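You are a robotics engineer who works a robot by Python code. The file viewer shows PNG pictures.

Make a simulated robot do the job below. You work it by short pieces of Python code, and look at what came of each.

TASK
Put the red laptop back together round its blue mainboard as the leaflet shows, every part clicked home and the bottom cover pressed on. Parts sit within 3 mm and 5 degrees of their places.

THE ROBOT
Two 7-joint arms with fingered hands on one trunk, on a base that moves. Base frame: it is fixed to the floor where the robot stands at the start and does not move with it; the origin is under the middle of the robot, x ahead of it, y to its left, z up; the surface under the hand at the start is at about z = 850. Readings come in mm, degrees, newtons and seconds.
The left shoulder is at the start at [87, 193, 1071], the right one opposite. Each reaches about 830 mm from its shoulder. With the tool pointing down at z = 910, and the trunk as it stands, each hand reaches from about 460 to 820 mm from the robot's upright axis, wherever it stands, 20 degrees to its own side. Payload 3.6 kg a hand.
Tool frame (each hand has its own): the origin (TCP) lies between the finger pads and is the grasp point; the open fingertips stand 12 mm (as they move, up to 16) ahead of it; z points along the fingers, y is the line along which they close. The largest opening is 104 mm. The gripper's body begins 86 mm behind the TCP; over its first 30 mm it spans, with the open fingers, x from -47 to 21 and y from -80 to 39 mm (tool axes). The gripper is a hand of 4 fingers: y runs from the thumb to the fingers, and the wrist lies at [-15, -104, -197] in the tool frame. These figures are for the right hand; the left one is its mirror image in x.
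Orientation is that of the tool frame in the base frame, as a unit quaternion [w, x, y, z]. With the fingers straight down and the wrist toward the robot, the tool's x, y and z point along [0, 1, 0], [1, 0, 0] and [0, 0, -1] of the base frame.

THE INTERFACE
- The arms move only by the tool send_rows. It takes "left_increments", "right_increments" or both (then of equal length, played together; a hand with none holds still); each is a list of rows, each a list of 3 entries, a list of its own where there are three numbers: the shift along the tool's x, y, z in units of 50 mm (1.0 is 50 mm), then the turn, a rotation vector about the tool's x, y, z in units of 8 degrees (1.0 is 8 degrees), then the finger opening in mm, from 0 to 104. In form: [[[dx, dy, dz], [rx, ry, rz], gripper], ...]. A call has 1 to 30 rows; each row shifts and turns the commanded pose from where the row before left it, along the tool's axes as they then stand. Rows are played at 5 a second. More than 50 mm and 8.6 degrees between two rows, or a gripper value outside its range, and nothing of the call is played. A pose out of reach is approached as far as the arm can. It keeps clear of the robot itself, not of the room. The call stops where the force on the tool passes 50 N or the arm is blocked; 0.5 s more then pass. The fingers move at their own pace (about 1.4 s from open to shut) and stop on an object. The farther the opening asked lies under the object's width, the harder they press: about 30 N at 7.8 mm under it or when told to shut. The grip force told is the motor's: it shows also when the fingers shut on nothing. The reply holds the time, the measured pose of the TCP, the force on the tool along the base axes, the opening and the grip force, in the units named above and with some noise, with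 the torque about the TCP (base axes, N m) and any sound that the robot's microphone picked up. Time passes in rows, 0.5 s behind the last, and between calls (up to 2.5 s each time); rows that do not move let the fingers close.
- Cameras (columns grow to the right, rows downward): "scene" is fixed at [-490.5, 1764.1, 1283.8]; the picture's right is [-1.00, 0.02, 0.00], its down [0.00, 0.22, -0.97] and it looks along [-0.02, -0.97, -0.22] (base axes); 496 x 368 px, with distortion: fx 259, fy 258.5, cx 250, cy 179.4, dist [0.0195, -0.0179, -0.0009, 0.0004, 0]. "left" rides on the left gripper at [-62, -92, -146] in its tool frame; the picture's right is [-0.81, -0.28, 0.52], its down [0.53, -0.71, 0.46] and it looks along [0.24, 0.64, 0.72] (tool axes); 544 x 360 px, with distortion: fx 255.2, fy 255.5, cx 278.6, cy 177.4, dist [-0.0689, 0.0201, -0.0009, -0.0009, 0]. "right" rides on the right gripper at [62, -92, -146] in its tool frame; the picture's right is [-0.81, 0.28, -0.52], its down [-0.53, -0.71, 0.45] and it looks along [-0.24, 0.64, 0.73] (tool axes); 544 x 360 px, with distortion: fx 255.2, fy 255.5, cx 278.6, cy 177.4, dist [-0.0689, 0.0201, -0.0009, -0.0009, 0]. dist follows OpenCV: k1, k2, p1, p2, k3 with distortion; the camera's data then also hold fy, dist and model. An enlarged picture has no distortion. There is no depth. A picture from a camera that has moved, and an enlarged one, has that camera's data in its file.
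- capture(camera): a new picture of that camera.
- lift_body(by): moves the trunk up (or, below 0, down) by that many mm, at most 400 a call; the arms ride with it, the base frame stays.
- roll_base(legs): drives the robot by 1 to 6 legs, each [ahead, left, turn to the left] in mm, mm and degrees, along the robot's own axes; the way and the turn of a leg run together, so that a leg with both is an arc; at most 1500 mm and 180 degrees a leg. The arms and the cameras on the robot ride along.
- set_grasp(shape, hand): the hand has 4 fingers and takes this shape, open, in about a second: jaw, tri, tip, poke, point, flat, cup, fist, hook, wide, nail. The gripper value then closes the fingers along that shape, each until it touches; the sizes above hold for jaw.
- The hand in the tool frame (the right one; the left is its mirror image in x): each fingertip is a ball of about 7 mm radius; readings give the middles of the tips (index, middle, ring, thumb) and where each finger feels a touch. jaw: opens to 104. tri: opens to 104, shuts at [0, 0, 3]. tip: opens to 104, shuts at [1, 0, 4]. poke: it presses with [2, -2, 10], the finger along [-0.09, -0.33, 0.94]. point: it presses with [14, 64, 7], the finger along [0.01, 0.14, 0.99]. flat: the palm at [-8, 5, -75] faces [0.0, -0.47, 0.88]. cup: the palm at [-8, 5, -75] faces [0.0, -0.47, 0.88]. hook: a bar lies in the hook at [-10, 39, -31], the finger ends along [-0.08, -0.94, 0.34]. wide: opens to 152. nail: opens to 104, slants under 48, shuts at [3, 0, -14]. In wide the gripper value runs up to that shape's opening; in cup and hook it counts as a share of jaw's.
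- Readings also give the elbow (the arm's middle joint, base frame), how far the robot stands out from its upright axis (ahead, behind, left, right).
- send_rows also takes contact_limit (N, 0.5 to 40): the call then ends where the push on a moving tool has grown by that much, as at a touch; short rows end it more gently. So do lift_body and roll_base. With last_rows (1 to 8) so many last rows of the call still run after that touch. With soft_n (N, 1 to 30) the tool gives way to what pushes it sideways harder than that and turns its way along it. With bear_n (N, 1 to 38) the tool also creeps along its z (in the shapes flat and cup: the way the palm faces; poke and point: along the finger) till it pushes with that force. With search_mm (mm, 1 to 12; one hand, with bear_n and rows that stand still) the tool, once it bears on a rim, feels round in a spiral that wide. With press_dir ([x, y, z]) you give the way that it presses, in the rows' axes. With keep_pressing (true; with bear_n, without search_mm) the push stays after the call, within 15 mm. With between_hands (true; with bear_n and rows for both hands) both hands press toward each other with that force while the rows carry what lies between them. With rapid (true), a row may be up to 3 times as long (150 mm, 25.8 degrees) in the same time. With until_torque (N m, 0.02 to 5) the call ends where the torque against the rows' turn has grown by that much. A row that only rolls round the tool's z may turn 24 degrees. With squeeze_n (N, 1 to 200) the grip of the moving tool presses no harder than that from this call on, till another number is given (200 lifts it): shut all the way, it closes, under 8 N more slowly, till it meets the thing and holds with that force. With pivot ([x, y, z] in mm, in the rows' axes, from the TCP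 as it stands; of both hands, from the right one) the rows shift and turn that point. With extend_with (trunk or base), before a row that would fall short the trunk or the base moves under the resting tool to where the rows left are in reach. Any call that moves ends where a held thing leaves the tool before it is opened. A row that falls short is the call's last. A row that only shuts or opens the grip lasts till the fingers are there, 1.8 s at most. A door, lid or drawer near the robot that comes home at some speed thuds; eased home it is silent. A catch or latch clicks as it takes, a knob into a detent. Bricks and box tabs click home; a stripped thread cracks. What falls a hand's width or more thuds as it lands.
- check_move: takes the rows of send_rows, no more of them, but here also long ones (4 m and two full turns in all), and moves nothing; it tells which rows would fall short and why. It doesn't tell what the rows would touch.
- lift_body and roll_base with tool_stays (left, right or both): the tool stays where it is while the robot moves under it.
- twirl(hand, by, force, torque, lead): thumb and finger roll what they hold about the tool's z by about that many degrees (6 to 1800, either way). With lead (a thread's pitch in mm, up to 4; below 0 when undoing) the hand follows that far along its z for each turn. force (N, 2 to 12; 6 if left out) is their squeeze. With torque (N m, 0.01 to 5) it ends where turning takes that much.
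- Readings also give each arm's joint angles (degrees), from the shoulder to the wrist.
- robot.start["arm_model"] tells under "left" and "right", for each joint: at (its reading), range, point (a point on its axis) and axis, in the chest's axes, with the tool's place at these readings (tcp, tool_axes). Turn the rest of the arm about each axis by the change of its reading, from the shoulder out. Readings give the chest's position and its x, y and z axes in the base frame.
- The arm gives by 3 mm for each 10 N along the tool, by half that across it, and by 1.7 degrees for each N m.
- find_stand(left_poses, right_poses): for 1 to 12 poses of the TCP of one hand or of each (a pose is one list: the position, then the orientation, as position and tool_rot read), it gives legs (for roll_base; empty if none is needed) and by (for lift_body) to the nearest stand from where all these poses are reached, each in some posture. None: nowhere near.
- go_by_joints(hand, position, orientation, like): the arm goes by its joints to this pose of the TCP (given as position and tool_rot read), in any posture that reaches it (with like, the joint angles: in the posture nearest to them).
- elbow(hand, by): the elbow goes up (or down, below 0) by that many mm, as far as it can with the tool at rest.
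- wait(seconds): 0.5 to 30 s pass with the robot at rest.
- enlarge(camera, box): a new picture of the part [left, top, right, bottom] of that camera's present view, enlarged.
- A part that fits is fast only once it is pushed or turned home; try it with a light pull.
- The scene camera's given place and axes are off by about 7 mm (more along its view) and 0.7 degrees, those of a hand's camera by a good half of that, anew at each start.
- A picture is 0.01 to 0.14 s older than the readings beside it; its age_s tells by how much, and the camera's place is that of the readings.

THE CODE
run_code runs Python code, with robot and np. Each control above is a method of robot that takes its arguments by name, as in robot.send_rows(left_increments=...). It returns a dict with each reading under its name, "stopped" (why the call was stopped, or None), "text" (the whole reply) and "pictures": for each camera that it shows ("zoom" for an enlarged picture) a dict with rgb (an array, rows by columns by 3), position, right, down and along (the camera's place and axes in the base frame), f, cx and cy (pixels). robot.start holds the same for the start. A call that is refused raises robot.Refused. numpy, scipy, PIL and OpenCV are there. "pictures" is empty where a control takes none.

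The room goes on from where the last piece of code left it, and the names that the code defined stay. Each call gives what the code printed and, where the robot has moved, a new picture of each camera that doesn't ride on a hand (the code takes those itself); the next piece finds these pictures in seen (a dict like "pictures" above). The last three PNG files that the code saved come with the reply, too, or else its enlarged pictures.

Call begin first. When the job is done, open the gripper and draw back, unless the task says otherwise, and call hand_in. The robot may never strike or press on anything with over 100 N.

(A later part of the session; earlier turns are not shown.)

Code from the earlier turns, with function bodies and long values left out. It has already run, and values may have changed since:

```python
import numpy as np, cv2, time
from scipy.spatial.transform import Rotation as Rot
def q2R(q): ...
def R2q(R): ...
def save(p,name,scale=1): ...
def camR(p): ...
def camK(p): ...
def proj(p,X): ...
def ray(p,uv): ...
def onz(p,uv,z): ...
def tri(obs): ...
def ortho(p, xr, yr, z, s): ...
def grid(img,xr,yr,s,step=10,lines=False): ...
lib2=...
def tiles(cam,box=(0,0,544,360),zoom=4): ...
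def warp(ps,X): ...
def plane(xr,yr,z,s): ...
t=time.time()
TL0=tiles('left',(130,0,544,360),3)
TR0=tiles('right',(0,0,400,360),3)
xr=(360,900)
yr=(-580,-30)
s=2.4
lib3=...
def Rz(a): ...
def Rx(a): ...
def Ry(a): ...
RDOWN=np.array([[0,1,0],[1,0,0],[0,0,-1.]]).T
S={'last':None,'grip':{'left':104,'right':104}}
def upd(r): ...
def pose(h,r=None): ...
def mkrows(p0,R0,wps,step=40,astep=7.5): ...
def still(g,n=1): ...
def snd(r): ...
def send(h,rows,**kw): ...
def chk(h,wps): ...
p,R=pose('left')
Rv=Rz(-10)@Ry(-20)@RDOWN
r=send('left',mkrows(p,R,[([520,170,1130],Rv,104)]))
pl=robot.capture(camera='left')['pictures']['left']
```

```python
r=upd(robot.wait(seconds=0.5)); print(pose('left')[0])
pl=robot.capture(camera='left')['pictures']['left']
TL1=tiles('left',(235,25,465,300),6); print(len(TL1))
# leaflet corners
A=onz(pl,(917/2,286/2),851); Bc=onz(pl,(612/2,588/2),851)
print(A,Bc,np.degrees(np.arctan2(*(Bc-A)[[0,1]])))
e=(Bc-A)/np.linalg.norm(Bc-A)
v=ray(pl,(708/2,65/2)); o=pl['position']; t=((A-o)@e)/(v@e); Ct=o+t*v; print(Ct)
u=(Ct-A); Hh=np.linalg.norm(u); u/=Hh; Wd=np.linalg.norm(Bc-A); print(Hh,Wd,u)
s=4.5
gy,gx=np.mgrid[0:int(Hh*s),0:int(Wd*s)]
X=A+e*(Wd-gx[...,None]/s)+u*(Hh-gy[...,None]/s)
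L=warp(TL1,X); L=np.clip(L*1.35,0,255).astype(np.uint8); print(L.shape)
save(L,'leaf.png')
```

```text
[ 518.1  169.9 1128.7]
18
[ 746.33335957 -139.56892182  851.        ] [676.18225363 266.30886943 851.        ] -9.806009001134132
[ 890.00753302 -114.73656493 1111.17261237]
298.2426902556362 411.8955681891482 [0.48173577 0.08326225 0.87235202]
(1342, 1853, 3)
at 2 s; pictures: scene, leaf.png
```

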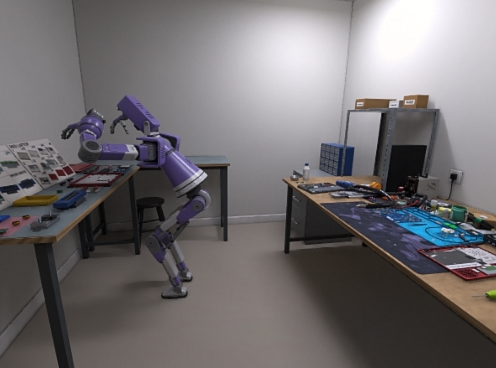

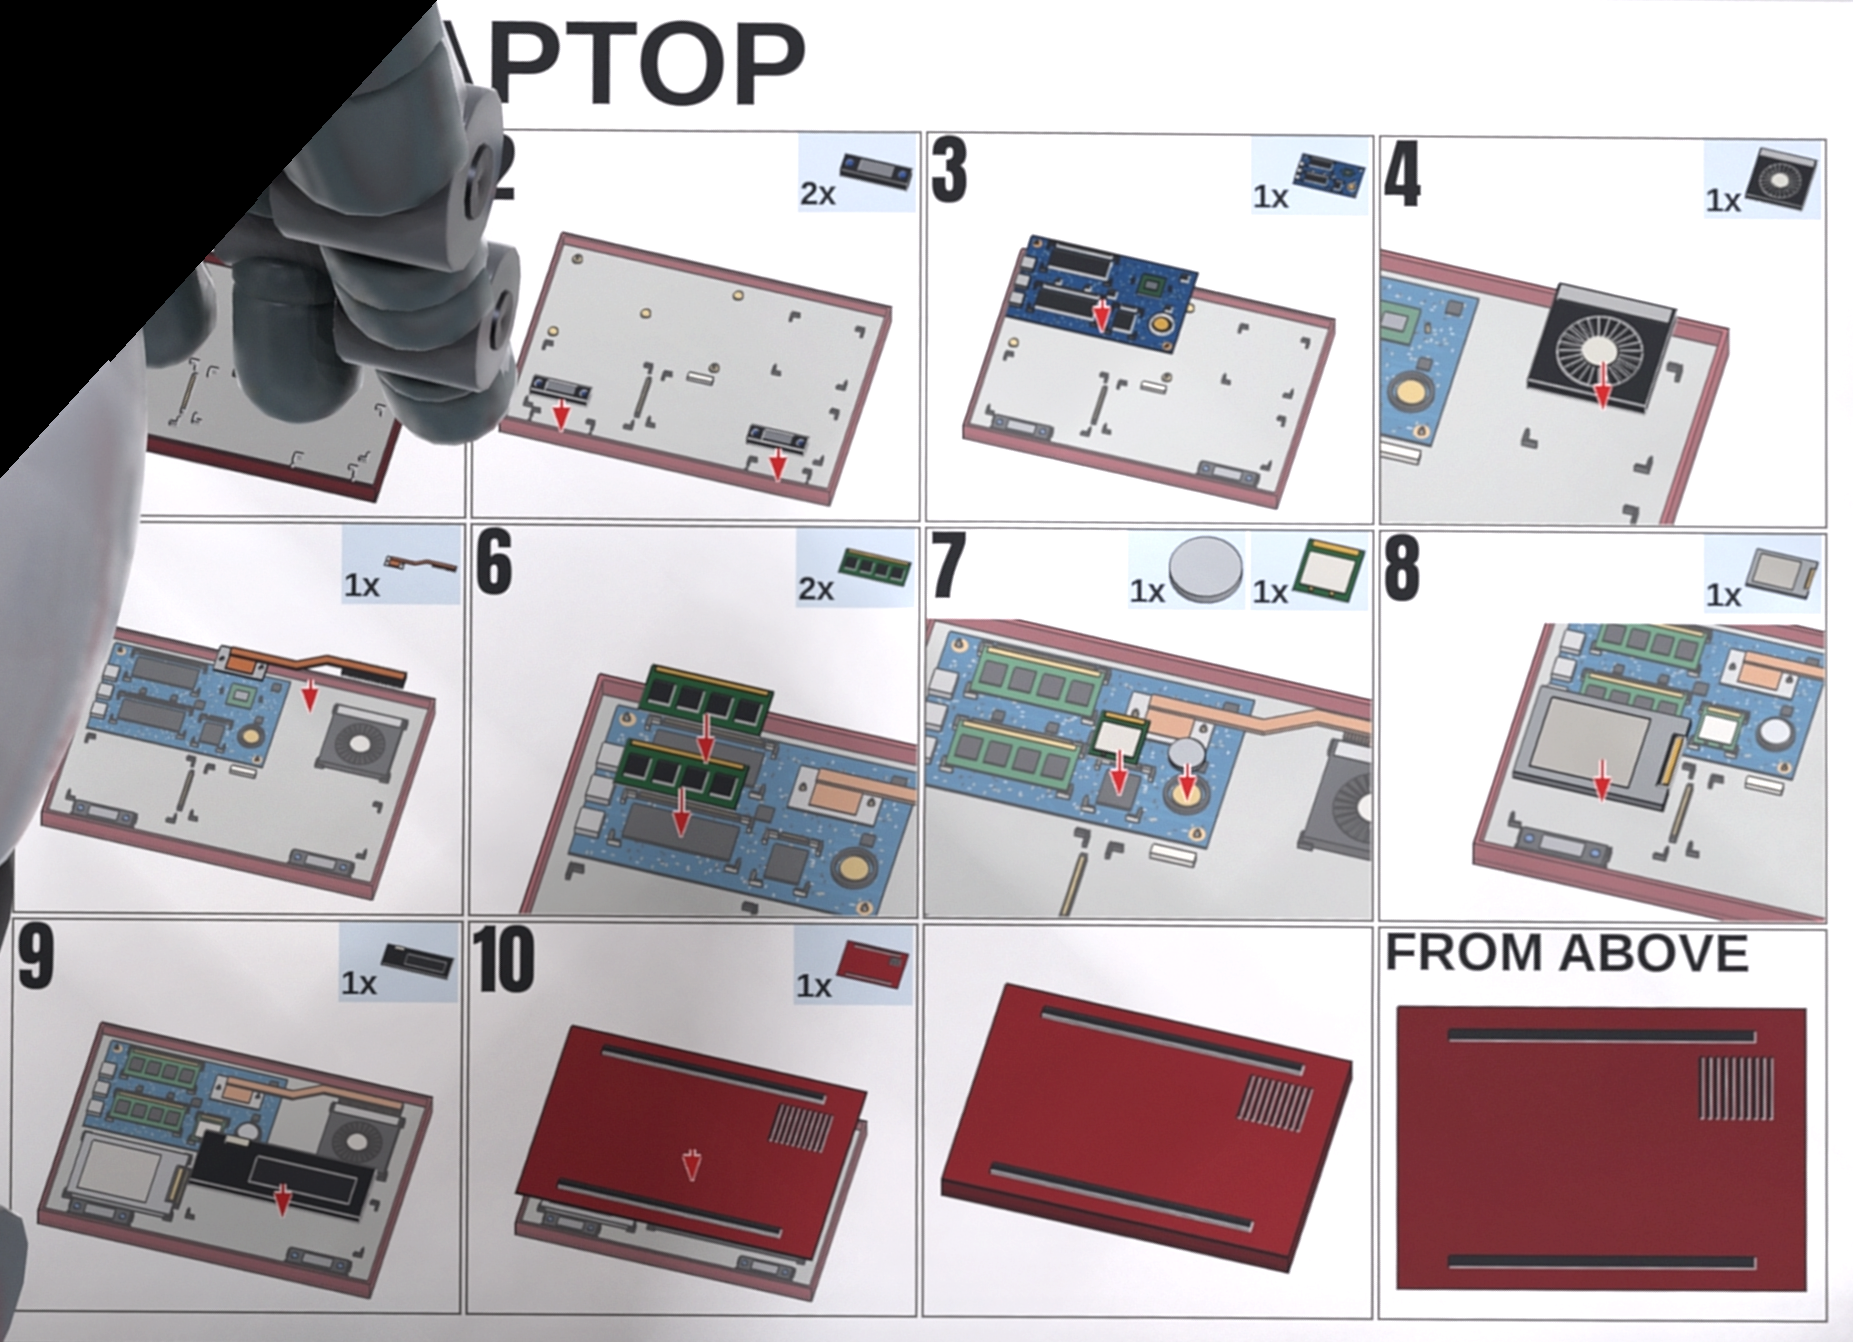

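```python
print(S['last']['left_tool_rot'],S['last']['left_position'], pl['position'])
r=upd(robot.roll_base(legs=[[-100,-90,0],[0,0,9.7]]))
print(r['text'])
pl=robot.capture(camera='left')['pictures']['left']; save(pl,'l.png',2)
pr=robot.capture(camera='right')['pictures']['right']; save(pr,'r.png',2)
```

```text
[0.131, 0.755, 0.633, 0.111] [518.1, 169.9, 1128.7] [ 372.1  132.4 1234.2]
time: 4.3
left_position: [383.3, 164.9, 1128.2]
left_tool_rot: [0.121, 0.699, 0.694, 0.122]
left_ft_force: [0.1, 0.3, 0.8]
left_moment: [0.01, 0.0, -0.01]
left_opening: 103.5
left_finger_force: 0.1
left_shape: jaw
left_fingertips: [[-5.9, 58.0, 2.5], [11.4, 58.9, 4.2], [28.1, 60.4, 0.1], [0.1, -59.0, 2.3]]
left_joint angles: [127.2, 54.4, -49.2, 122.5, 67.7, -92.5, 49.9]
left_elbow: [109.1, 383.9, 1105.0]
right_position: [389.1, -269.6, 1153.9]
right_tool_rot: [0.001, 0.644, 0.765, 0.001]
right_ft_force: [-0.3, 0.1, -0.4]
right_moment: [0.03, -0.02, -0.01]
right_opening: 103.3
right_finger_force: 0.1
right_shape: jaw
right_fingertips: [[6.1, 58.7, 3.2], [-11.5, 59.4, 4.0], [-27.4, 59.2, -0.1], [0.1, -58.8, 1.4]]
right_joint angles: [136.8, 58.2, -46.4, 111.0, -94.3, 115.3, -133.0]
right_elbow: [234.5, -486.5, 1134.8]
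trunk travel left (down, up): [-305.0, 232.0]
robot x, y, heading: [-96.8, -89.5, 10.0]
stands out: [588.0, 283.0, 508.0, 524.0]
chest position: [-31.1, -78.4, 1085.7]
chest axes: [[0.8169, 0.1407, -0.5593], [-0.1695, 0.9855, 0.0003], [0.5513, 0.0945, 0.8289]]
at 4 s; pictures: scene, l.png, r.png
```

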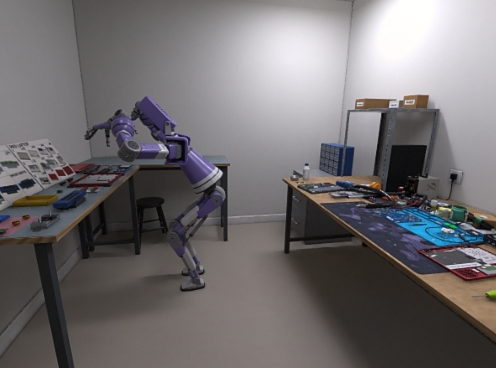

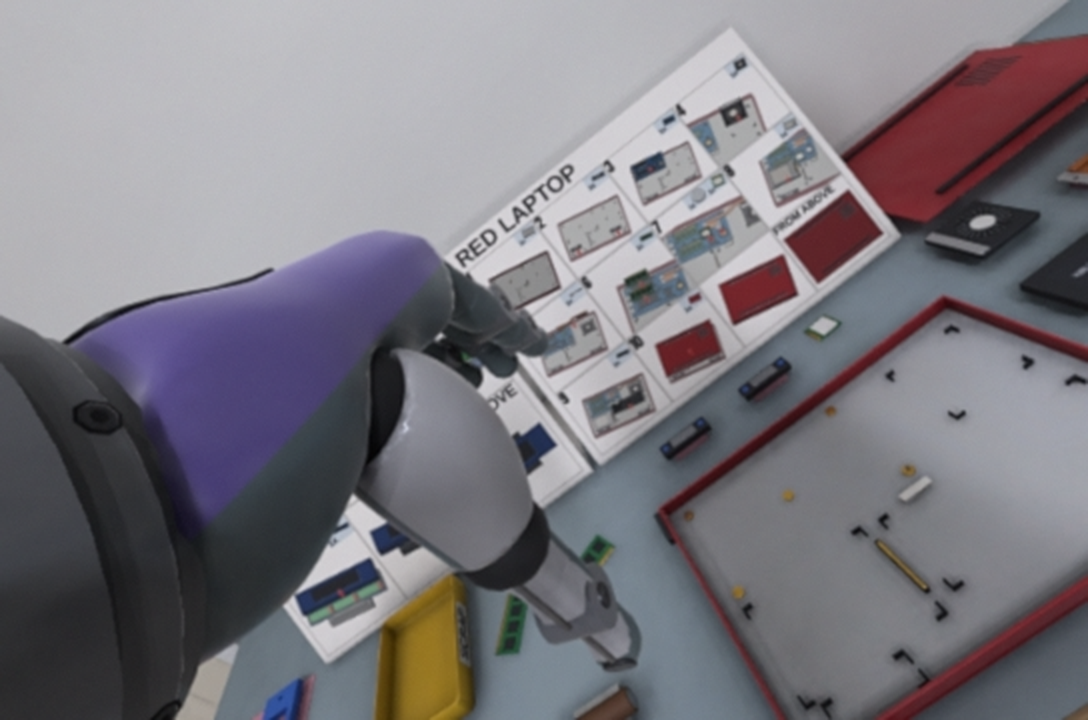

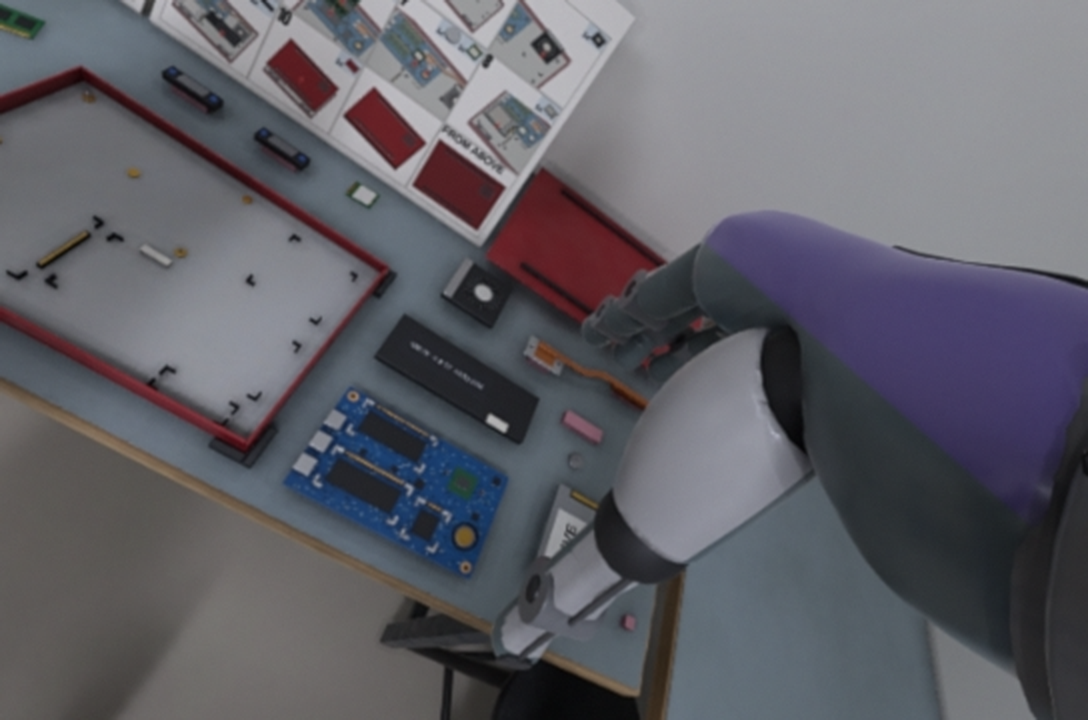

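```python
lib4 = r'''
from scipy.optimize import least_squares
RB=Rz(9.8)   # bench -> base
def pose(h,r=None):
    r=r or S['last']; return RB.T@np.array(r[h+'_position'],float), RB.T@q2R(r[h+'_tool_rot'])
def force(h,r=None):
    r=r or S['last']; return RB.T@np.array(r[h+'_ft_force'],float)
def tobench(p,cam):
    q=dict(p); q['cam']=cam
    for k in ('position','right','down','along'): q[k]=RB.T@np.asarray(p[k],float)
    q['raw']=(q['position'].copy(),camR(q)); return q
CAL={'left':np.zeros(6),'right':np.zeros(6),'scene':np.zeros(6)}
def cor(q,c=None):
    c=CAL[q['cam']] if c is None else c
    o,Rc=q['raw']; q=dict(q)
    q['position']=o+Rc.T@c[:3]; M=Rot.from_rotvec(np.radians(c[3:])).as_matrix()@Rc
    q['right'],q['down'],q['along']=M; return q
def cap(cam):
    return cor(tobench(upd(robot.capture(camera=cam))['pictures'][cam],cam))
def enl(cam,box):
    return cor(tobench(robot.enlarge(camera=cam,box=[int(round(b)) for b in box])['pictures']['zoom'],cam))
def tiles(cam,box=(0,0,544,360),zoom=4):
    w=544/zoom; h=360/zoom
    x0,y0,x1,y1=box; x0=max(0,x0); y0=max(0,y0); x1=min(544,x1); y1=min(360,y1)
    nx=max(1,int(np.ceil((x1-x0-w)/(w*0.85)))+1); ny=max(1,int(np.ceil((y1-y0-h)/(h*0.85)))+1)
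    out=[]
    for cy in (np.linspace(y0,y1-h,ny) if ny>1 else [(y0+y1-h)/2]):
        for cx in (np.linspace(x0,x1-w,nx) if nx>1 else [(x0+x1-w)/2]):
            cx=min(max(cx,0),544-w); cy=min(max(cy,0),360-h)
            out.append(enl(cam,[cx,cy,cx+w,cy+h]))
    return out
def shoot(cam,xr,yr,z,zoom=4):
    p=cap(cam); X=plane(xr,yr,z,0.25).reshape(-1,3); uv=proj(p,X)
    ok=np.isfinite(uv[:,0])&(uv[:,0]>0)&(uv[:,0]<544)&(uv[:,1]>0)&(uv[:,1]<360); uv=uv[ok]
    if len(uv)==0: return [p]
    w=544/zoom; h=360/zoom; x0,y0=np.maximum(uv.min(0)-4,0); x1,y1=np.minimum(uv.max(0)+4,[544,360])
    nx=max(1,int(np.ceil((x1-x0-w)/(w*0.85)))+1); ny=max(1,int(np.ceil((y1-y0-h)/(h*0.85)))+1); out=[]
    for cy in (np.linspace(y0,y1-h,ny) if ny>1 else [(y0+y1-h)/2]):
        for cx in (np.linspace(x0,x1-w,nx) if nx>1 else [(x0+x1-w)/2]):
            cx=min(max(cx,0),544-w); cy=min(max(cy,0),360-h)
            if ((uv[:,0]>cx)&(uv[:,0]<cx+w)&(uv[:,1]>cy)&(uv[:,1]<cy+h)).any(): out.append(enl(cam,[cx,cy,cx+w,cy+h]))
    return out
def top(ps,xr,yr,z,s,step=10,gain=1.0,gam=1.0):
    im=warp([cor(p) for p in ps],plane(xr,yr,z,s))
    im=(255*np.clip(im*gain/255.,0,1)**gam).astype(np.uint8)
    return grid(im,xr,yr,s,step) if step else im
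AM=robot.start['arm_model']
def fk_chest(h,q):
    m=AM[h]; R=np.eye(3); t=np.zeros(3); el=None
    for i in range(7):
        a=np.array(m['axis'][i]); a=a/np.linalg.norm(a); c=np.array(m['point'][i])
        Ri=Rot.from_rotvec(a*np.radians(q[i]-m['at'][i])).as_matrix()
        t=t+R@(c-Ri@c); R=R@Ri
        if i==3: el=R@c+t
    return R@np.array(m['tcp'])+t, R@np.array(m['tool_axes']).T, el
def chest(r=None):
    r=r or S['last']; return RB.T@np.array(r['chest position']), RB.T@np.array(r['chest axes']).T
def fk(h,q,ch=None):
    c,Rc=ch or chest(); p,R,el=fk_chest(h,q); return c+Rc@p,Rc@R,c+Rc@el
def ik(h,p,R,q0=None,ch=None,wm=0.02):
    ch=ch or chest(); rg=np.array(AM[h]['range']); q0=np.array(S['last'][h+'_joint angles'] if q0 is None else q0,float)
    q0=np.clip(q0,rg[:,0]+.5,rg[:,1]-.5)
    def f(q):
        pp,RR,_=fk(h,q,ch)
        mg=np.minimum(q-rg[:,0],rg[:,1]-q)
        return np.r_[pp-p,np.degrees(Rot.from_matrix(RR@R.T).as_rotvec())*3,wm*np.maximum(0,25-mg),0.002*(q-q0)]
    s=least_squares(f,q0,bounds=(rg[:,0],rg[:,1]),max_nfev=60)
    return s.x,np.linalg.norm(s.fun[:6]),np.minimum(s.x-rg[:,0],rg[:,1]-s.x).min()
def RT(yaw=0,tilt=0,roll=0): return Rz(yaw)@Ry(-tilt)@Rx(roll)@RDOWN
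def ang(R):
    y,t,ro=Rot.from_matrix(R@RDOWN.T).as_euler('ZYX',degrees=True); return np.array([y,-t,ro])
def st(h):
    p,R=pose(h); r=S['last']
    print(h,'p',p.round(1),'ytr',ang(R).round(1),'open',r[h+'_opening'],'gf',r[h+'_finger_force'],'F',force(h).round(1),'q',np.round(r[h+'_joint angles']).astype(int).tolist())
def snd(r):
    return [l for l in r['text'].split('\n') if l.strip() and not any(l.startswith(k) for k in ('time:','left_position','left_tool_rot','left_ft_force','left_moment','left_opening','left_finger_force','left_shape','left_fingertips','left_joint','left_elbow','right_position','right_tool_rot','right_ft_force','right_moment','right_opening','right_finger_force','right_shape','right_fingertips','right_joint','right_elbow','trunk travel','robot x','stands out','chest ','left joints allow','right joints allow'))]
def go(h,p,R=None,g=None,via=(),step=40,astep=7.5,settle=1,**kw):
    p0,R0=pose(h); R=R0 if R is None else R; g=S['grip'][h] if g is None else g
    wps=[(v[0],v[1],g) for v in via]+[(p,R,g)]
    return send(h,mkrows(p0,R0,wps,step,astep)+still(g,settle),**kw)
'''
open('lib4.py','w').write(lib4); exec(lib4)
np.set_printoptions(suppress=True,linewidth=160)
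for h in ('left','right'):
    st(h); p,R,el=fk(h,S['last'][h+'_joint angles']); print(p,ang(R),el)
print(chest())
for h,pts in (('left',[(385,60),(490,-40),(660,60),(590,220)]),('right',[(385,-150),(420,-330),(570,-140),(660,-310),(670,-450)])):
    for x,y in pts:
        out=[]; q=None
        for yaw in (0,30,60,90,120):
            q,e,m=ik(h,np.array([x,y,870]),RT(yaw),q); out.append('%d:%.0f/%.0f'%(yaw,e,m))
        q=None
        for yaw in (0,-30,-60,-90,-120):
            q,e,m=ik(h,np.array([x,y,870]),RT(yaw),q); out.append('%d:%.0f/%.0f'%(yaw,e,m))
        print(h,x,y,out)
```

```text
left p [ 405.8   97.3 1128.2] ytr [-10.2  19.8   0.2] open 103.5 gf 0.1 F [0.1 0.3 0.8] q [127, 54, -49, 122, 68, -92, 50]
[ 405.0142545    97.84958234 1128.27096808] [-10.18993775  19.93700174   0.12129403] [ 171.11145203  361.24930723 1104.81855157]
right p [ 337.5 -331.9 1153.9] ytr [ 0.   0.2 -0. ] open 103.3 gf 0.1 F [-0.3  0.1 -0.4] q [137, 58, -46, 111, -94, 115, -133]
[ 336.5434729  -332.54909553 1154.39134249] [-0.02177134  0.10398635  0.04981781] [ 145.69849821 -518.74088025 1134.39217661]
(array([ -43.99061038,  -71.96246382, 1085.7       ]), array([[ 0.82892819,  0.00071482,  0.55934017],
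       [-0.00039725,  0.99996999, -0.00071545],
       [-0.5593    ,  0.0003    ,  0.8289    ]]))
left 385 60 ['0:0/15', '30:0/19', '60:0/21', '90:0/10', '120:0/0', '0:0/15', '-30:0/19', '-60:0/30', '-90:0/39', '-120:0/25']
left 490 -40 ['0:0/27', '30:0/24', '60:0/24', '90:0/13', '120:7/0', '0:0/27', '-30:0/44', '-60:0/48', '-90:0/36', '-120:0/23']
left 660 60 ['0:0/36', '30:0/24', '60:22/9', '90:55/9', '120:86/9', '0:0/36', '-30:1/9', '-60:29/9', '-90:62/9', '-120:92/9']
left 590 220 ['0:0/48', '30:0/34', '60:0/24', '90:0/14', '120:33/9', '0:0/48', '-30:0/48', '-60:5/9', '-90:38/9', '-120:64/9']
right 385 -150 ['0:0/18', '30:0/20', '60:5/0', '90:64/0', '120:114/0', '0:0/18', '-30:0/24', '-60:0/21', '-90:0/19', '-120:0/15']
right 420 -330 ['0:0/24', '30:0/4', '60:62/0', '90:124/0', '120:83/0', '0:0/24', '-30:0/24', '-60:0/22', '-90:0/17', '-120:0/12']
right 570 -140 ['0:0/36', '30:0/11', '60:54/0', '90:36/0', '120:62/0', '0:0/36', '-30:0/26', '-60:0/23', '-90:14/6', '-120:44/7']
right 660 -310 ['0:0/8', '30:48/0', '60:107/0', '90:80/0', '120:117/0', '0:0/8', '-30:0/33', '-60:13/9', '-90:44/9', '-120:77/9']
right 670 -450 ['0:26/0', '30:83/0', '60:135/0', '90:110/0', '120:146/0', '0:26/0', '-30:10/9', '-60:24/9', '-90:53/2', '-120:85/4']
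at 4 s; pictures: none, as the robot has not moved
```

```python
qm=[127,54,-49,122,68,-92,50]
p,R,el=fk('right',qm); print(p,ang(R),el)
h='right'
for x,y in [(385,-150),(420,-330),(570,-140),(660,-310),(670,-450)]:
        out=[]; q=qm
        for yaw in (0,30,60,90,120):
            q,e,m=ik(h,np.array([x,y,870]),RT(yaw),q); out.append('%d:%.0f/%.0f'%(yaw,e,m))
        q=qm
        for yaw in (0,-30,-60,-90,-120):
            q,e,m=ik(h,np.array([x,y,870]),RT(yaw),q); out.append('%d:%.0f/%.0f'%(yaw,e,m))
        print(h,x,y,out)
print(ik('right',np.array([420,-330,1100]),RT(0,10),qm))
```

```text
[ 406.22672189 -238.73078104 1128.7786991 ] [10.2871305  19.87424416  0.76819799] [ 172.25495164 -504.18318939 1104.00466134]
right 385 -150 ['0:0/18', '30:0/20', '60:0/29', '90:0/43', '120:0/30', '0:0/18', '-30:0/23', '-60:0/21', '-90:0/9', '-120:0/0']
right 420 -330 ['0:0/24', '30:0/33', '60:0/46', '90:0/28', '120:0/22', '0:0/24', '-30:0/24', '-60:0/22', '-90:0/17', '-120:0/9']
right 570 -140 ['0:0/37', '30:0/48', '60:0/44', '90:6/9', '120:38/9', '0:0/37', '-30:0/24', '-60:0/21', '-90:14/6', '-120:44/8']
right 660 -310 ['0:0/36', '30:7/9', '60:38/9', '90:71/9', '120:99/9', '0:0/36', '-30:0/33', '-60:13/9', '-90:44/9', '-120:77/9']
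right 670 -450 ['0:15/9', '30:39/9', '60:70/9', '90:102/9', '120:127/9', '0:15/9', '-30:10/9', '-60:24/9', '-90:53/9', '-120:85/9']
(array([135.09696651,  63.61176149, -63.05880897, 113.38560409,  73.77424826, -90.58369177,  45.95432156]), np.float64(0.00010140190419998508), np.float64(24.416308227575584))
at 4 s; pictures: none, as the robot has not moved
```

```python
def gj(h,p,R,like=None):
    kw={} if like is None else {'like':[float(v) for v in like]}
    r=upd(robot.go_by_joints(hand=h,position=[float(v) for v in RB@np.array(p,float)],orientation=R2q(RB@R),**kw))
    print(snd(r)); st(h); return r
try:
    q,e,m=ik('right',np.array([400,-330,1140]),RT(0,15),qm)
    gj('right',[400,-330,1140],RT(0,15),q)
except robot.Refused as e: print('refused',e)
```

```text
[]
right p [ 399.8 -328.4 1139.5] ytr [-0.2 15.   0. ] open 103.6 gf 0.1 F [ 0.7 -0.   0.3] q [140, 65, -61, 116, 75, -93, 47]
at 10 s; pictures: scene
```

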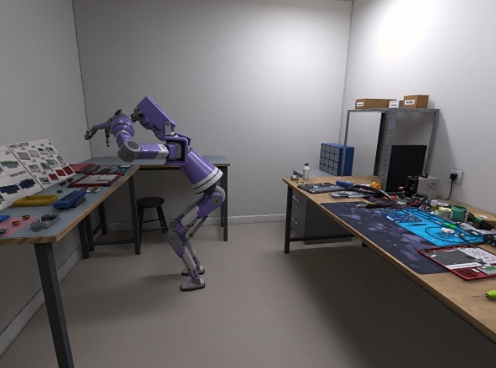

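```python
lib5 = r'''
CAMT={'left':(np.array([-62,-92,-146.]),np.array([[-0.8108,-0.275,0.5167],[0.5321,-0.7141,0.455],[0.2438,0.6438,0.7253]])),
      'right':(np.array([62,-92,-146.]),np.array([[-0.8108,0.275,-0.5167],[-0.5321,-0.7141,0.455],[-0.2438,0.6438,0.7253]]))}
def viewpose(h,X,R,uv,d):
    o,M=CAMT[h]; v=M.T@np.array([(uv[0]-278.6)/255.2,(uv[1]-177.4)/255.5,1]); v/=np.linalg.norm(v)
    return np.array(X,float)-R@(o+v*d)
'''
open('lib5.py','w').write(lib5); exec(lib5)
Xb=np.array([417,-334,853.])
views=[(0,0,0,(170,230),290),(35,0,0,(190,200),300),(75,0,0,(170,220),300),(40,20,0,(200,120),330),(0,20,0,(130,220),300),(-35,0,0,(150,240),280),(-70,0,0,(160,230),300),(-30,15,15,(200,110),340),(0,5,-15,(120,130),330)]
q=None
plan=[]
for yw,t,ro,uv,d in views:
    R=RT(yw,t,ro); p=viewpose('right',Xb,R,uv,d); q,e,m=ik('right',p,R,q); print(p.round(),(yw,t,ro),round(e,1),round(m)); plan.append((p,R))
```

```text
[ 409. -394.  979.] (0, 0, 0) 0.0 30
[ 414. -408.  974.] (35, 0, 0) 0.0 42
[ 475. -370.  986.] (75, 0, 0) 0.0 24
[ 363. -511.  898.] (40, 20, 0) 0.0 25
[ 369. -432.  981.] (0, 20, 0) 0.0 12
[ 386. -398.  975.] (-35, 0, 0) 0.0 20
[ 351. -351.  990.] (-70, 0, 0) 0.0 2
[ 218. -368.  877.] (-30, 15, 15) 77.5 0
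[ 328. -459. 1004.] (0, 5, -15) 0.0 13
at 10 s; pictures: none, as the robot has not moved
```

```python
views=[(0,0,0,(170,230),290),(35,0,0,(190,200),310),(75,0,0,(170,220),300),(40,-15,0,(200,130),340),(0,20,0,(130,240),310),(-35,0,0,(150,240),280),(-65,0,0,(150,280),300),(-20,-20,0,(190,120),330),(0,5,-15,(120,130),330)]
q=None; plan=[]
for yw,t,ro,uv,d in views:
    R=RT(yw,t,ro); p=viewpose('right',Xb,R,uv,d); q,e,m=ik('right',p,R,q); print(p.round(),(yw,t,ro),round(e,1),round(m))
    if e<2 and p[2]>955: plan.append((p,R))
VR=[]
for p,R in plan:
    r=go('right',p,R,settle=3)
    if r['stopped']: break
    st('right')
    VR.append(shoot('right',(355,480),(-430,-235),853,4))
print([len(v) for v in VR])
ims=[top(v,(350,485),(-435,-230),853,2.2,50) for v in VR]
while len(ims)%3: ims.append(ims[0]*0)
save(np.vstack([np.hstack(ims[i:i+3]) for i in range(0,len(ims),3)]),'o.png')
```

```text
[ 409. -394.  979.] (0, 0, 0) 0.0 30
[ 410. -411.  983.] (35, 0, 0) 0.0 41
[ 475. -370.  986.] (75, 0, 0) 0.0 24
[ 405. -469.  993.] (40, -15, 0) 0.0 25
[ 375. -422. 1000.] (0, 20, 0) 0.0 13
[ 386. -398.  975.] (-35, 0, 0) 0.0 20
[ 388. -388. 1002.] (-65, 0, 0) 0.0 5
[ 302. -409.  988.] (-20, -20, 0) 0.0 14
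[ 328. -459. 1004.] (0, 5, -15) 0.0 13
  [right] left_mean force: [0.06, -0.4, -0.09] | right_mean force: [0.45, 0.26, 0.02]
right p [ 410.8 -394.8  979.1] ytr [ 0.3  0.2 -0. ] open 103.6 gf 0.0 F [-0.1 -0.3  0.2] q [123, 76, -69, 114, 75, -78, 37]
  [right] left_mean force: [0.01, 0.06, -0.12] | right_mean force: [-0.2, 0.23, -0.31]
right p [ 409.9 -411.9  984. ] ytr [35.   0.  -0.1] open 103.6 gf 0.0 F [-0.3  0.8 -0.7] q [119, 76, -65, 99, 100, -74, -12]
  [right] left_mean force: [0.22, 0.16, -0.06] | right_mean force: [0.1, -0.27, -0.09]
right p [ 474.8 -370.   985.4] ytr [74.8  0.1  0.3] open 103.6 gf 0.1 F [0.4 1.2 0.1] q [124, 51, -65, 62, 111, -94, -58]
  [right] left_mean force: [0.25, 0.24, -0.24] | right_mean force: [-0.57, -0.2, -0.23]
right p [ 404.3 -469.3  992.7] ytr [ 39.7 -14.7  -0.3] open 103.6 gf 0.0 F [-0.4 -0.   0.9] q [130, 69, -72, 82, 98, -93, -24]
  [right] left_mean force: [0.1, 0.11, 0.3] | right_mean force: [-0.13, -0.32, 0.02]
right p [ 375.8 -420.2 1000. ] ytr [ 0.3 19.8 -0.1] open 103.6 gf 0.1 F [0.1 0.3 0. ] q [122, 96, -71, 131, 66, -56, 43]
  [right] left_mean force: [-0.22, 0.01, -0.22] | right_mean force: [-0.05, -0.1, -0.06]
right p [ 385.8 -398.2  974.6] ytr [-35.1  -0.2  -0.1] open 103.6 gf 0.1 F [ 0.3 -1.5  0. ] q [124, 71, -71, 122, 63, -101, 78]
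  [right] left_mean force: [-0.15, 0.28, -0.25] | right_mean force: [0.12, -0.14, 0.02]
right p [ 386.7 -388.4 1001.5] ytr [-65.    0.3   0. ] open 103.6 gf 0.1 F [-0.1  0.5  0.3] q [147, 59, -95, 113, 72, -115, 110]
  [right] left_mean force: [-0.16, 0.24, -0.27] | right_mean force: [-0.34, -0.19, 0.15]
right p [ 300.8 -408.6  986.6] ytr [-20.1 -20.1   0.2] open 103.6 gf 0.1 F [0.  0.8 0. ] q [145, 81, -86, 119, 91, -101, 57]
  [right] left_mean force: [-0.3, 0.59, 0.48] | right_mean force: [-0.02, 0.05, 0.03]
right p [ 329.  -460.5 1007. ] ytr [  0.3   4.8 -15.2] open 103.6 gf 0.1 F [-0.7 -0.3  0.9] q [144, 92, -84, 130, 70, -84, 31]
[6, 6, 6, 4, 6, 4, 6, 4, 6]
at 27 s; pictures: scene, o.png
```

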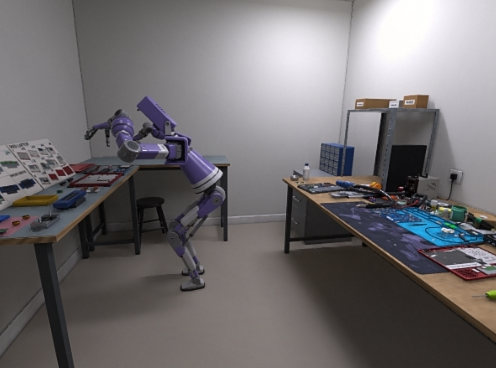

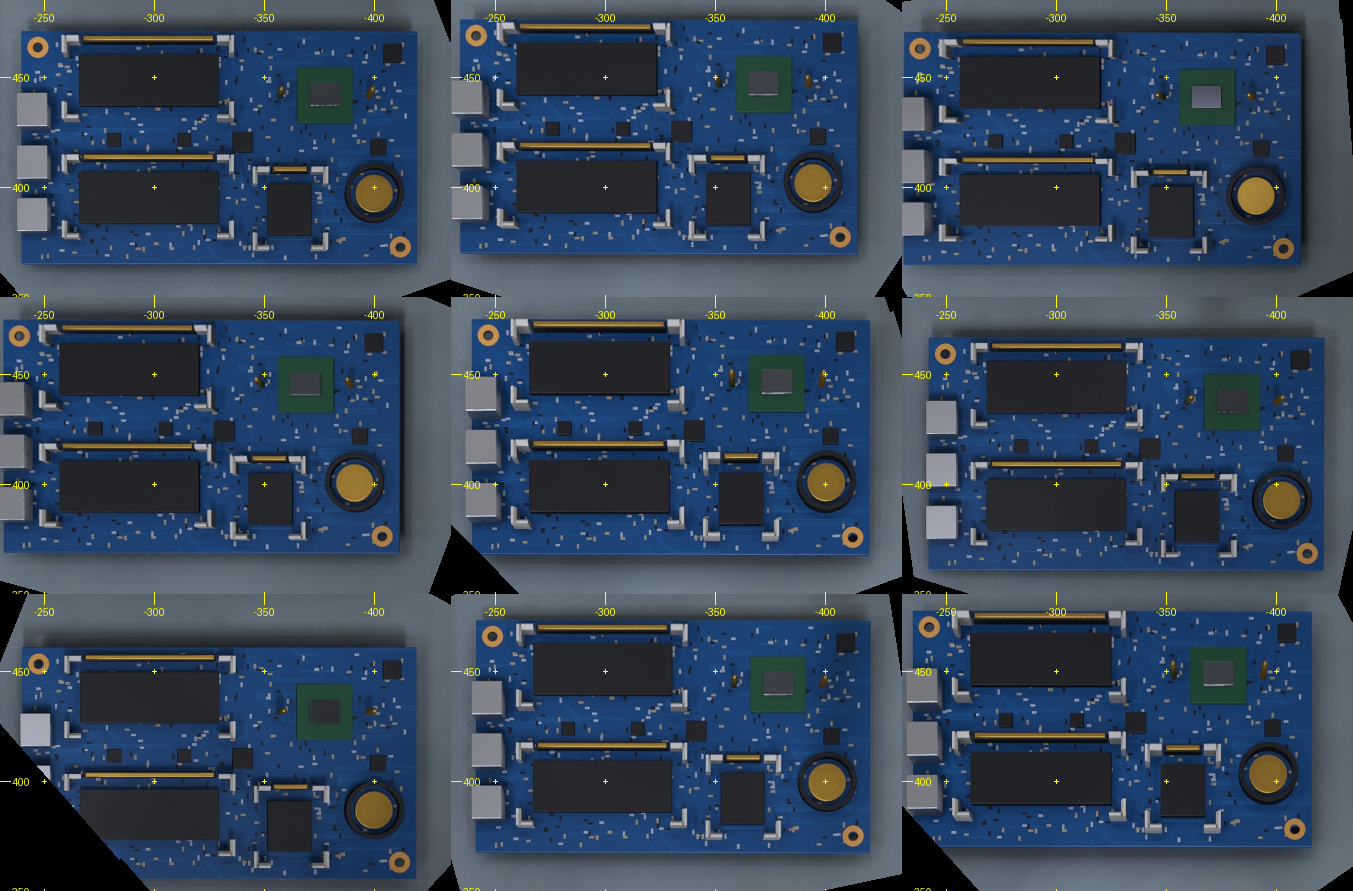

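```python
lib6 = r'''
def feats(views,xr,yr,z,s=4,ref=0,tol=25):
    sift=cv2.SIFT_create(4000,contrastThreshold=0.02); F=[]
    for v in views:
        im=top(v,xr,yr,z,s,0); g=cv2.cvtColor(im,cv2.COLOR_RGB2GRAY); g=cv2.createCLAHE(2.0,(4,4)).apply(g)
        m=cv2.erode((im.sum(2)>0).astype(np.uint8),np.ones((15,15),np.uint8))
        k,d=sift.detectAndCompute(g,m); P=np.array([[xr[1]-kk.pt[1]/s,yr[1]-kk.pt[0]/s] for kk in k]); F.append((P,d))
    bf=cv2.BFMatcher(); tr={}
    for j in range(len(views)):
        if j==ref: continue
        mm=[a for a,b in bf.knnMatch(F[ref][1],F[j][1],k=2) if a.distance<0.8*b.distance and np.linalg.norm(F[ref][0][a.queryIdx]-F[j][0][a.trainIdx])<tol]
        if len(mm)<8: continue
        A=np.float32([F[ref][0][a.queryIdx] for a in mm]); B=np.float32([F[j][0][a.trainIdx] for a in mm])
        H,inl=cv2.findHomography(A,B,cv2.RANSAC,0.35)
        for a,i in zip(mm,inl.ravel()):
            if i: tr.setdefault(a.queryIdx,{ref:F[ref][0][a.queryIdx]})[j]=F[j][0][a.trainIdx]
    out=[]
    for t in tr.values():
        if len(t)>=4:
            o={}
            for j,P in t.items():
                c=cor(views[j][0]); d=camR(c)@(np.array([P[0],P[1],z])-c['position']); o[j]=d/np.linalg.norm(d)
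            out.append(o)
    return out
def ba_res(views,tracks,cal,dv=None):
    cs=[cor(v[0],cal[v[0]['cam']]) for v in views]; O=np.array([c['position'] for c in cs]); Rs=np.array([camR(c) for c in cs])
    if dv is not None:
        O=O+dv[:,:3]; Rs=np.array([R@Rot.from_rotvec(np.radians(d[3:])).as_matrix() for R,d in zip(Rs,dv)])
    ti=np.array([i for i,t in enumerate(tracks) for j in t]); vi=np.array([j for t in tracks for j in t]); D=np.array([t[j] for t in tracks for j in t])
    W=np.einsum('nji,nj->ni',Rs[vi],D); M=np.eye(3)-W[:,:,None]*W[:,None,:]
    A=np.zeros((len(tracks),3,3)); b=np.zeros((len(tracks),3)); np.add.at(A,ti,M); np.add.at(b,ti,np.einsum('nij,nj->ni',M,O[vi]))
    X=np.linalg.solve(A,b[...,None])[...,0]
    return np.einsum('nij,nj->ni',M,X[ti]-O[vi]),X,vi
'''
open('lib6.py','w').write(lib6); exec(lib6)
tr=feats(VR,(350,485),(-435,-230),860); print(len(tr))
def f(c): return np.r_[ba_res(VR,tr,{'right':c})[0].ravel(),c[:3]*0.05,c[3:]*0.5]
s=least_squares(f,np.zeros(6),loss='soft_l1',f_scale=0.3); print(s.x)
e,X,vi=ba_res(VR,tr,{'right':s.x}); print(np.sqrt((e**2).sum(1).mean()),np.median(X[:,2]),X[:,2].std())
for j in range(len(VR)): print(j,(vi==j).sum(),e[vi==j].mean(0).round(2),e[vi==j].std(0).round(2))
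A=np.c_[X[:,0]-417,X[:,1]+334,np.ones(len(X))]; print(np.linalg.lstsq(A,X[:,2],rcond=None)[0])
calR=s.x
```

```text
430
[-5.83154492  1.24599789  6.06831406 -0.1030249   0.30284564 -0.12780645]
0.6896920784728462 863.3073958493205 0.8000620100235631
0 430 [-0.03 -0.68  0.03] [0.15 0.21 0.1 ]
1 301 [-0.55 -0.24 -0.3 ] [0.11 0.14 0.07]
2 216 [0.6  0.26 0.18] [0.1  0.11 0.11]
3 275 [0.02 0.26 0.09] [0.16 0.15 0.06]
4 294 [-0.26  1.12 -0.12] [0.12 0.15 0.24]
5 282 [-0.01  0.27 -0.01] [0.13 0.22 0.06]
6 221 [ 0.2  -0.6   0.16] [0.11 0.18 0.1 ]
7 318 [ 0.02  0.3  -0.02] [0.15 0.21 0.06]
8 279 [ 0.25 -0.47  0.11] [0.17 0.22 0.08]
[  0.00761624   0.0125768  863.41812534]
at 27 s; pictures: none, as the robot has not moved
```

```python
CAL['right']=calR
L=[]
for i in range(6):
    r=upd(robot.wait(seconds=0.5)); p=enl('right',[100,120,191,180]); L.append(p)
    g0=cv2.cvtColor(L[0]['rgb'],cv2.COLOR_RGB2GRAY).astype(np.float32); g=cv2.cvtColor(p['rgb'],cv2.COLOR_RGB2GRAY).astype(np.float32)
    sh,_=cv2.phaseCorrelate(g0,g)
    print(r['right_position'],r['right_tool_rot'],p['raw'][0].round(2),np.degrees(Rot.from_matrix(p['raw'][1]@L[0]['raw'][1].T).as_rotvec()).round(3),np.round(sh,2),p['f'],r['right_joint angles'],r['chest position'])
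for v in VR[:2]: print([t['raw'][0].round(1).tolist() for t in v])
```

```text
[402.6, -397.8, 1006.7] [0.128, 0.64, 0.756, -0.053] [ 226.11 -361.87 1123.5 ] [0. 0. 0.] [0. 0.] 1446.5 [144.2, 92.0, -83.9, 130.0, 70.5, -84.5, 31.1] [-30.5, -76.9, 1084.1]
[402.6, -397.7, 1006.7] [0.128, 0.64, 0.756, -0.053] [ 226.12 -361.77 1123.5 ] [-0.004  0.006  0.01 ] [0.45 0.48] 1446.5 [144.2, 92.0, -83.9, 130.0, 70.6, -84.5, 31.1] [-30.5, -76.9, 1084.1]
[402.6, -397.7, 1006.8] [0.128, 0.64, 0.756, -0.053] [ 226.12 -361.77 1123.5 ] [-0.005  0.002  0.008] [0.41 0.67] 1446.5 [144.2, 92.0, -84.0, 130.0, 70.5, -84.5, 31.1] [-30.5, -76.9, 1084.1]
[402.6, -397.7, 1006.8] [0.128, 0.64, 0.756, -0.053] [ 226.12 -361.77 1123.5 ] [-0.005  0.002  0.008] [0.29 0.64] 1446.5 [144.2, 92.0, -83.9, 130.0, 70.5, -84.5, 31.1] [-30.5, -76.9, 1084.1]
[402.6, -397.8, 1006.8] [0.128, 0.64, 0.756, -0.053] [ 226.12 -361.77 1123.5 ] [-0.004  0.001  0.003] [0.21 0.58] 1446.5 [144.2, 92.0, -83.9, 130.0, 70.5, -84.5, 31.1] [-30.5, -76.9, 1084.1]
[402.6, -397.8, 1006.8] [0.128, 0.64, 0.756, -0.053] [ 226.12 -361.77 1123.5 ] [-0.002  0.001  0.002] [0.27 0.53] 1446.5 [144.2, 92.0, -84.0, 130.0, 70.6, -84.5, 31.1] [-30.5, -76.9, 1084.1]
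[[317.8, -333.9, 1125.7], [317.8, -333.9, 1125.7], [317.8, -333.9, 1125.7], [317.8, -333.9, 1125.7], [317.8, -333.9, 1125.7], [317.8, -333.9, 1125.7]]
[[298.7, -412.9, 1129.7], [298.7, -412.9, 1129.7], [298.7, -412.9, 1129.7], [298.7, -412.9, 1129.7], [298.7, -412.9, 1129.7], [298.7, -412.9, 1129.7]]
at 30 s; pictures: scene, 144_zoom.png, 146_zoom.png, 148_zoom.png
```

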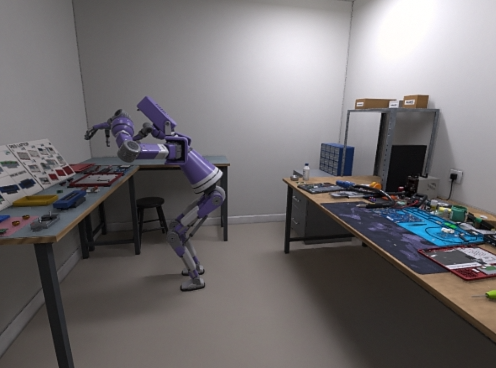

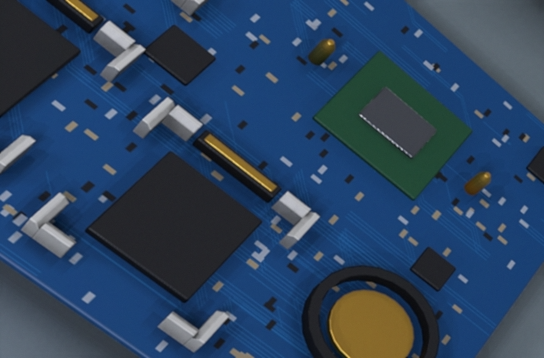

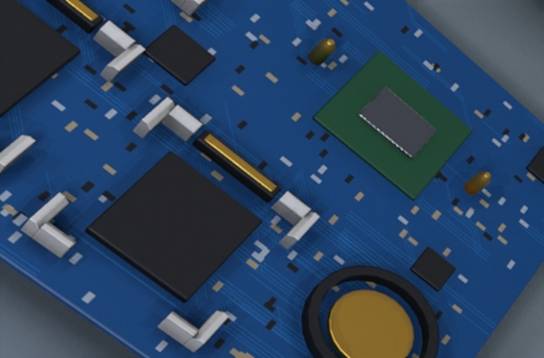

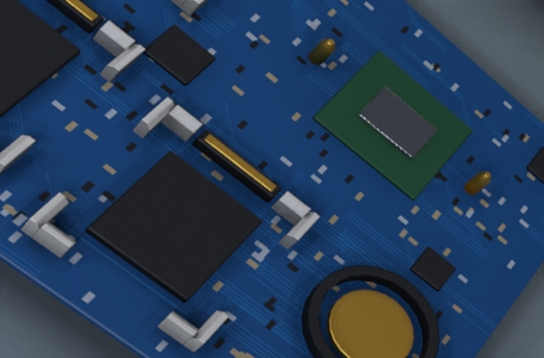

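```python
QR=[[123,76,-69,114,75,-78,37],[119,76,-65,99,100,-74,-12],[124,51,-65,62,111,-94,-58],[130,69,-72,82,98,-93,-24],[122,96,-71,131,66,-56,43],[124,71,-71,122,63,-101,78],[147,59,-95,113,72,-115,110],[145,81,-86,119,91,-101,57],[144,92,-84,130,70,-84,31]]
def jac(h,q,pt):
    p0,R0,_=fk(h,q); J=[]
    for i in range(7):
        qq=np.array(q,float); qq[i]+=0.01; p1,R1,_=fk(h,qq); w=Rot.from_matrix(R1@R0.T).as_rotvec()/0.01
        J.append(np.r_[(p1-p0)/0.01+np.cross(w,pt-p0),-np.degrees(w)])
    return np.array(J).T
JR=[jac('right',q,v[0]['raw'][0]) for q,v in zip(QR,VR)]
def scl(tr,k,k1=0):
    out=[]
    for t in tr:
        o={}
        for j,d in t.items():
            x=d[:2]/d[2]; x=x*(1+k+k1*(x@x)); d2=np.r_[x,1]; o[j]=d2/np.linalg.norm(d2)
        out.append(o)
    return out
trs=tr[::3]
def rep(e,X,vi):
    print('rms',np.sqrt((e**2).sum(1).mean()).round(3),'z',np.median(X[:,2]).round(2),'mean',X.mean(0).round(2),'tilt',np.linalg.lstsq(np.c_[X[:,0]-417,X[:,1]+334,np.ones(len(X))],X[:,2],rcond=None)[0].round(4)); print(np.array([e[vi==j].mean(0) for j in range(vi.max()+1)]).T.round(2))
def f(c): return np.r_[ba_res(VR,scl(trs,c[6]/100),{'right':c[:6]})[0].ravel(),c[:3]*0.05,c[3:6]*0.5]
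s=least_squares(f,np.zeros(7),loss='soft_l1',f_scale=0.3); print(s.x); rep(*ba_res(VR,scl(trs,s.x[6]/100),{'right':s.x[:6]}))
def f(c): return np.r_[ba_res(VR,trs,{'right':c[:6]},np.array([J@c[6:] for J in JR]))[0].ravel(),c[:3]*0.05,c[3:6]*0.5,c[6:]*2]
s=least_squares(f,np.zeros(13),loss='soft_l1',f_scale=0.3); print(s.x); rep(*ba_res(VR,trs,{'right':s.x[:6]},np.array([J@s.x[6:] for J in JR])))
```

```text
[-5.58991431  1.18984029  8.41955681 -0.05969743  0.33670397 -0.18375223  0.88682823]
rms 0.676 z 863.4 mean [ 414.94 -336.1   863.5 ] tilt [  0.007    0.017  863.5489]
[[-0.04 -0.52  0.53  0.03 -0.24 -0.03  0.22  0.04  0.23]
 [-0.67 -0.21  0.25  0.24  1.09  0.31 -0.63  0.3  -0.45]
 [ 0.02 -0.28  0.17  0.07 -0.09 -0.02  0.15 -0.03  0.09]]
[-10.6062701    5.23303846   5.20791127  -0.40273743  -0.37093287   2.18645661  11.74716377   0.07647675  -0.46578605   0.19085581  -0.62910753  -0.10541019
   2.07352954]
rms 0.388 z 946.51 mean [ 455.74 -340.45  946.27] tilt [  0.2098  -0.0122 938.0639]
[[ 0.18 -0.35 -0.11  0.31 -0.06  0.04 -0.1  -0.03  0.03]
 [-0.29 -0.34  0.14  0.18  0.27  0.23 -0.17  0.29 -0.17]
 [ 0.13 -0.32  0.02  0.23  0.   -0.02  0.01 -0.08  0.01]]
at 30 s; pictures: none, as the robot has not moved
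```

```python
def snd(r):
    return [l for l in r['text'].split('\n') if l.strip() and not any(l.startswith(k) for k in ('time:','left_position','left_tool_rot','left_ft_force','left_moment','left_opening','left_finger_force','left_shape','left_fingertips','left_joint','left_elbow','right_position','right_tool_rot','right_ft_force','right_moment','right_opening','right_finger_force','right_shape','right_fingertips','right_joint','right_elbow','trunk travel','robot x','stands out','chest ','left joints allow','right joints allow','left_mean force','right_mean force'))]
QRx=[]
for k in (0,4,0,5,4,1,0):
    p,R=plan[k]; r=go('right',p,R,settle=3); st('right'); QRx.append(r['right_joint angles'])
    VR.append(shoot('right',(355,480),(-430,-235),863,4))
tr=feats(VR,(350,485),(-435,-230),863); trs=tr[::3]
def f(c): return np.r_[ba_res(VR,trs,{'right':c})[0].ravel(),c[:3]*0.05,c[3:]*0.5]
s=least_squares(f,calR,loss='soft_l1',f_scale=0.3); print(s.x); rep(*ba_res(VR,trs,{'right':s.x}))
save(np.zeros((8,8,3)),'x.png')
```

```text
right p [ 410.4 -392.6  978.3] ytr [-0.3 -0.1  0.1] open 103.6 gf 0.0 F [ 0.5 -0.2  0.2] q [138, 76, -88, 114, 77, -74, 40]
right p [ 375.3 -422.9  999.8] ytr [-0.2 20.4 -0. ] open 103.6 gf 0.1 F [-0.2  0.1 -0.3] q [138, 96, -86, 131, 65, -58, 42]
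right p [ 408.8 -394.1  979.6] ytr [0.1 0.  0.2] open 103.6 gf 0.1 F [ 0.9  0.1 -0.1] q [137, 77, -84, 114, 78, -76, 39]
right p [ 385.9 -396.9  975.7] ytr [-35.1   0.   -0.2] open 103.6 gf 0.0 F [ 0.1 -0.3 -0.2] q [137, 72, -85, 122, 65, -98, 80]
right p [ 376.2 -422.6 1000.5] ytr [ 0.5 20.  -0.1] open 103.6 gf 0.1 F [ 0.6 -1.   0.4] q [134, 96, -82, 131, 66, -58, 42]
right p [ 410.  -409.9  981.8] ytr [34.9  0.1  0.1] open 103.6 gf 0.1 F [0.9 0.9 0.3] q [131, 77, -80, 99, 102, -70, -12]
right p [ 409.3 -394.7  979.5] ytr [ 0.  -0.1  0.1] open 103.6 gf 0.0 F [0.6 0.5 0.9] q [132, 76, -80, 114, 76, -76, 39]
[-6.24439212  0.51892114  5.48987259  0.10971866  0.26380032  0.04607492]
rms 0.85 z 862.87 mean [ 408.02 -327.9   869.02] tilt [ -0.1388   0.0151 867.68  ]
[[-0.14 -0.82  0.3  -0.07 -0.35 -0.17  0.15 -0.05  0.23  0.39 -0.52  0.48  0.29  0.57  0.15 -0.52]
 [-0.33  0.13  0.63  0.52  1.35  0.11 -0.99  0.16 -0.26  0.75  0.17 -1.15  0.8  -0.06 -1.05 -0.15]
 [-0.01 -0.3   0.27  0.16 -0.12 -0.02  0.25 -0.02  0.12  0.13 -0.36  0.17 -0.11  0.37 -0.22 -0.2 ]]
at 41 s; pictures: scene, x.png
```

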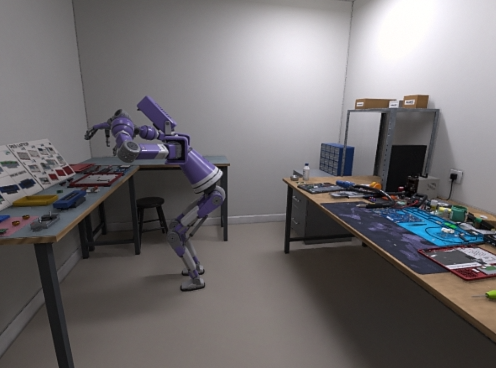

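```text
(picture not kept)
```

```python
Qall=np.array([[140,65,-61,116,75,-93,47]]+QR+QRx,float)
dq=np.diff(Qall,axis=0); sg=np.clip(dq/1.0,-1,1)
JR=[jac('right',q,v[0]['raw'][0]) for q,v in zip(Qall[1:],VR)]
e,X,vi=ba_res(VR,tr,{'right':s.x}); trg=[t for t,x in zip(tr,X) if abs(x[2]-863)<3][::3]; print(len(trg))
def dvs(c): return np.array([J@(c*g) for J,g in zip(JR,sg)])
def f(c): return np.r_[ba_res(VR,trg,{'right':c[:6]},dvs(c[6:]))[0].ravel(),c[:3]*0.05,c[3:6]*0.5,c[6:]*2]
s2=least_squares(f,np.r_[calR,np.zeros(7)],loss='soft_l1',f_scale=0.3); print(s2.x.round(3)); rep(*ba_res(VR,trg,{'right':s2.x[:6]},dvs(s2.x[6:])))
```

```text
212
[-7.212 -0.274  5.422  0.335  0.135  0.104  0.021  0.021 -0.017  0.035 -0.059  0.012  0.015]
rms 0.755 z 860.53 mean [ 410.   -335.89  860.59] tilt [ -0.0053   0.0012 860.5508]
[[-0.18 -0.97  0.38 -0.01 -0.27 -0.11 -0.02  0.11  0.38  0.09 -0.5   0.41  0.61  0.4   0.09 -0.22]
 [-0.17  0.5   0.68  0.03  0.9   0.03 -0.66  0.35 -0.39  0.96 -0.35 -0.83  0.51  0.02 -0.79 -0.66]
 [-0.03 -0.27  0.3  -0.01 -0.11  0.    0.16  0.05  0.23 -0.02 -0.39  0.17 -0.    0.27 -0.16 -0.09]]
at 41 s; pictures: none, as the robot has not moved
```

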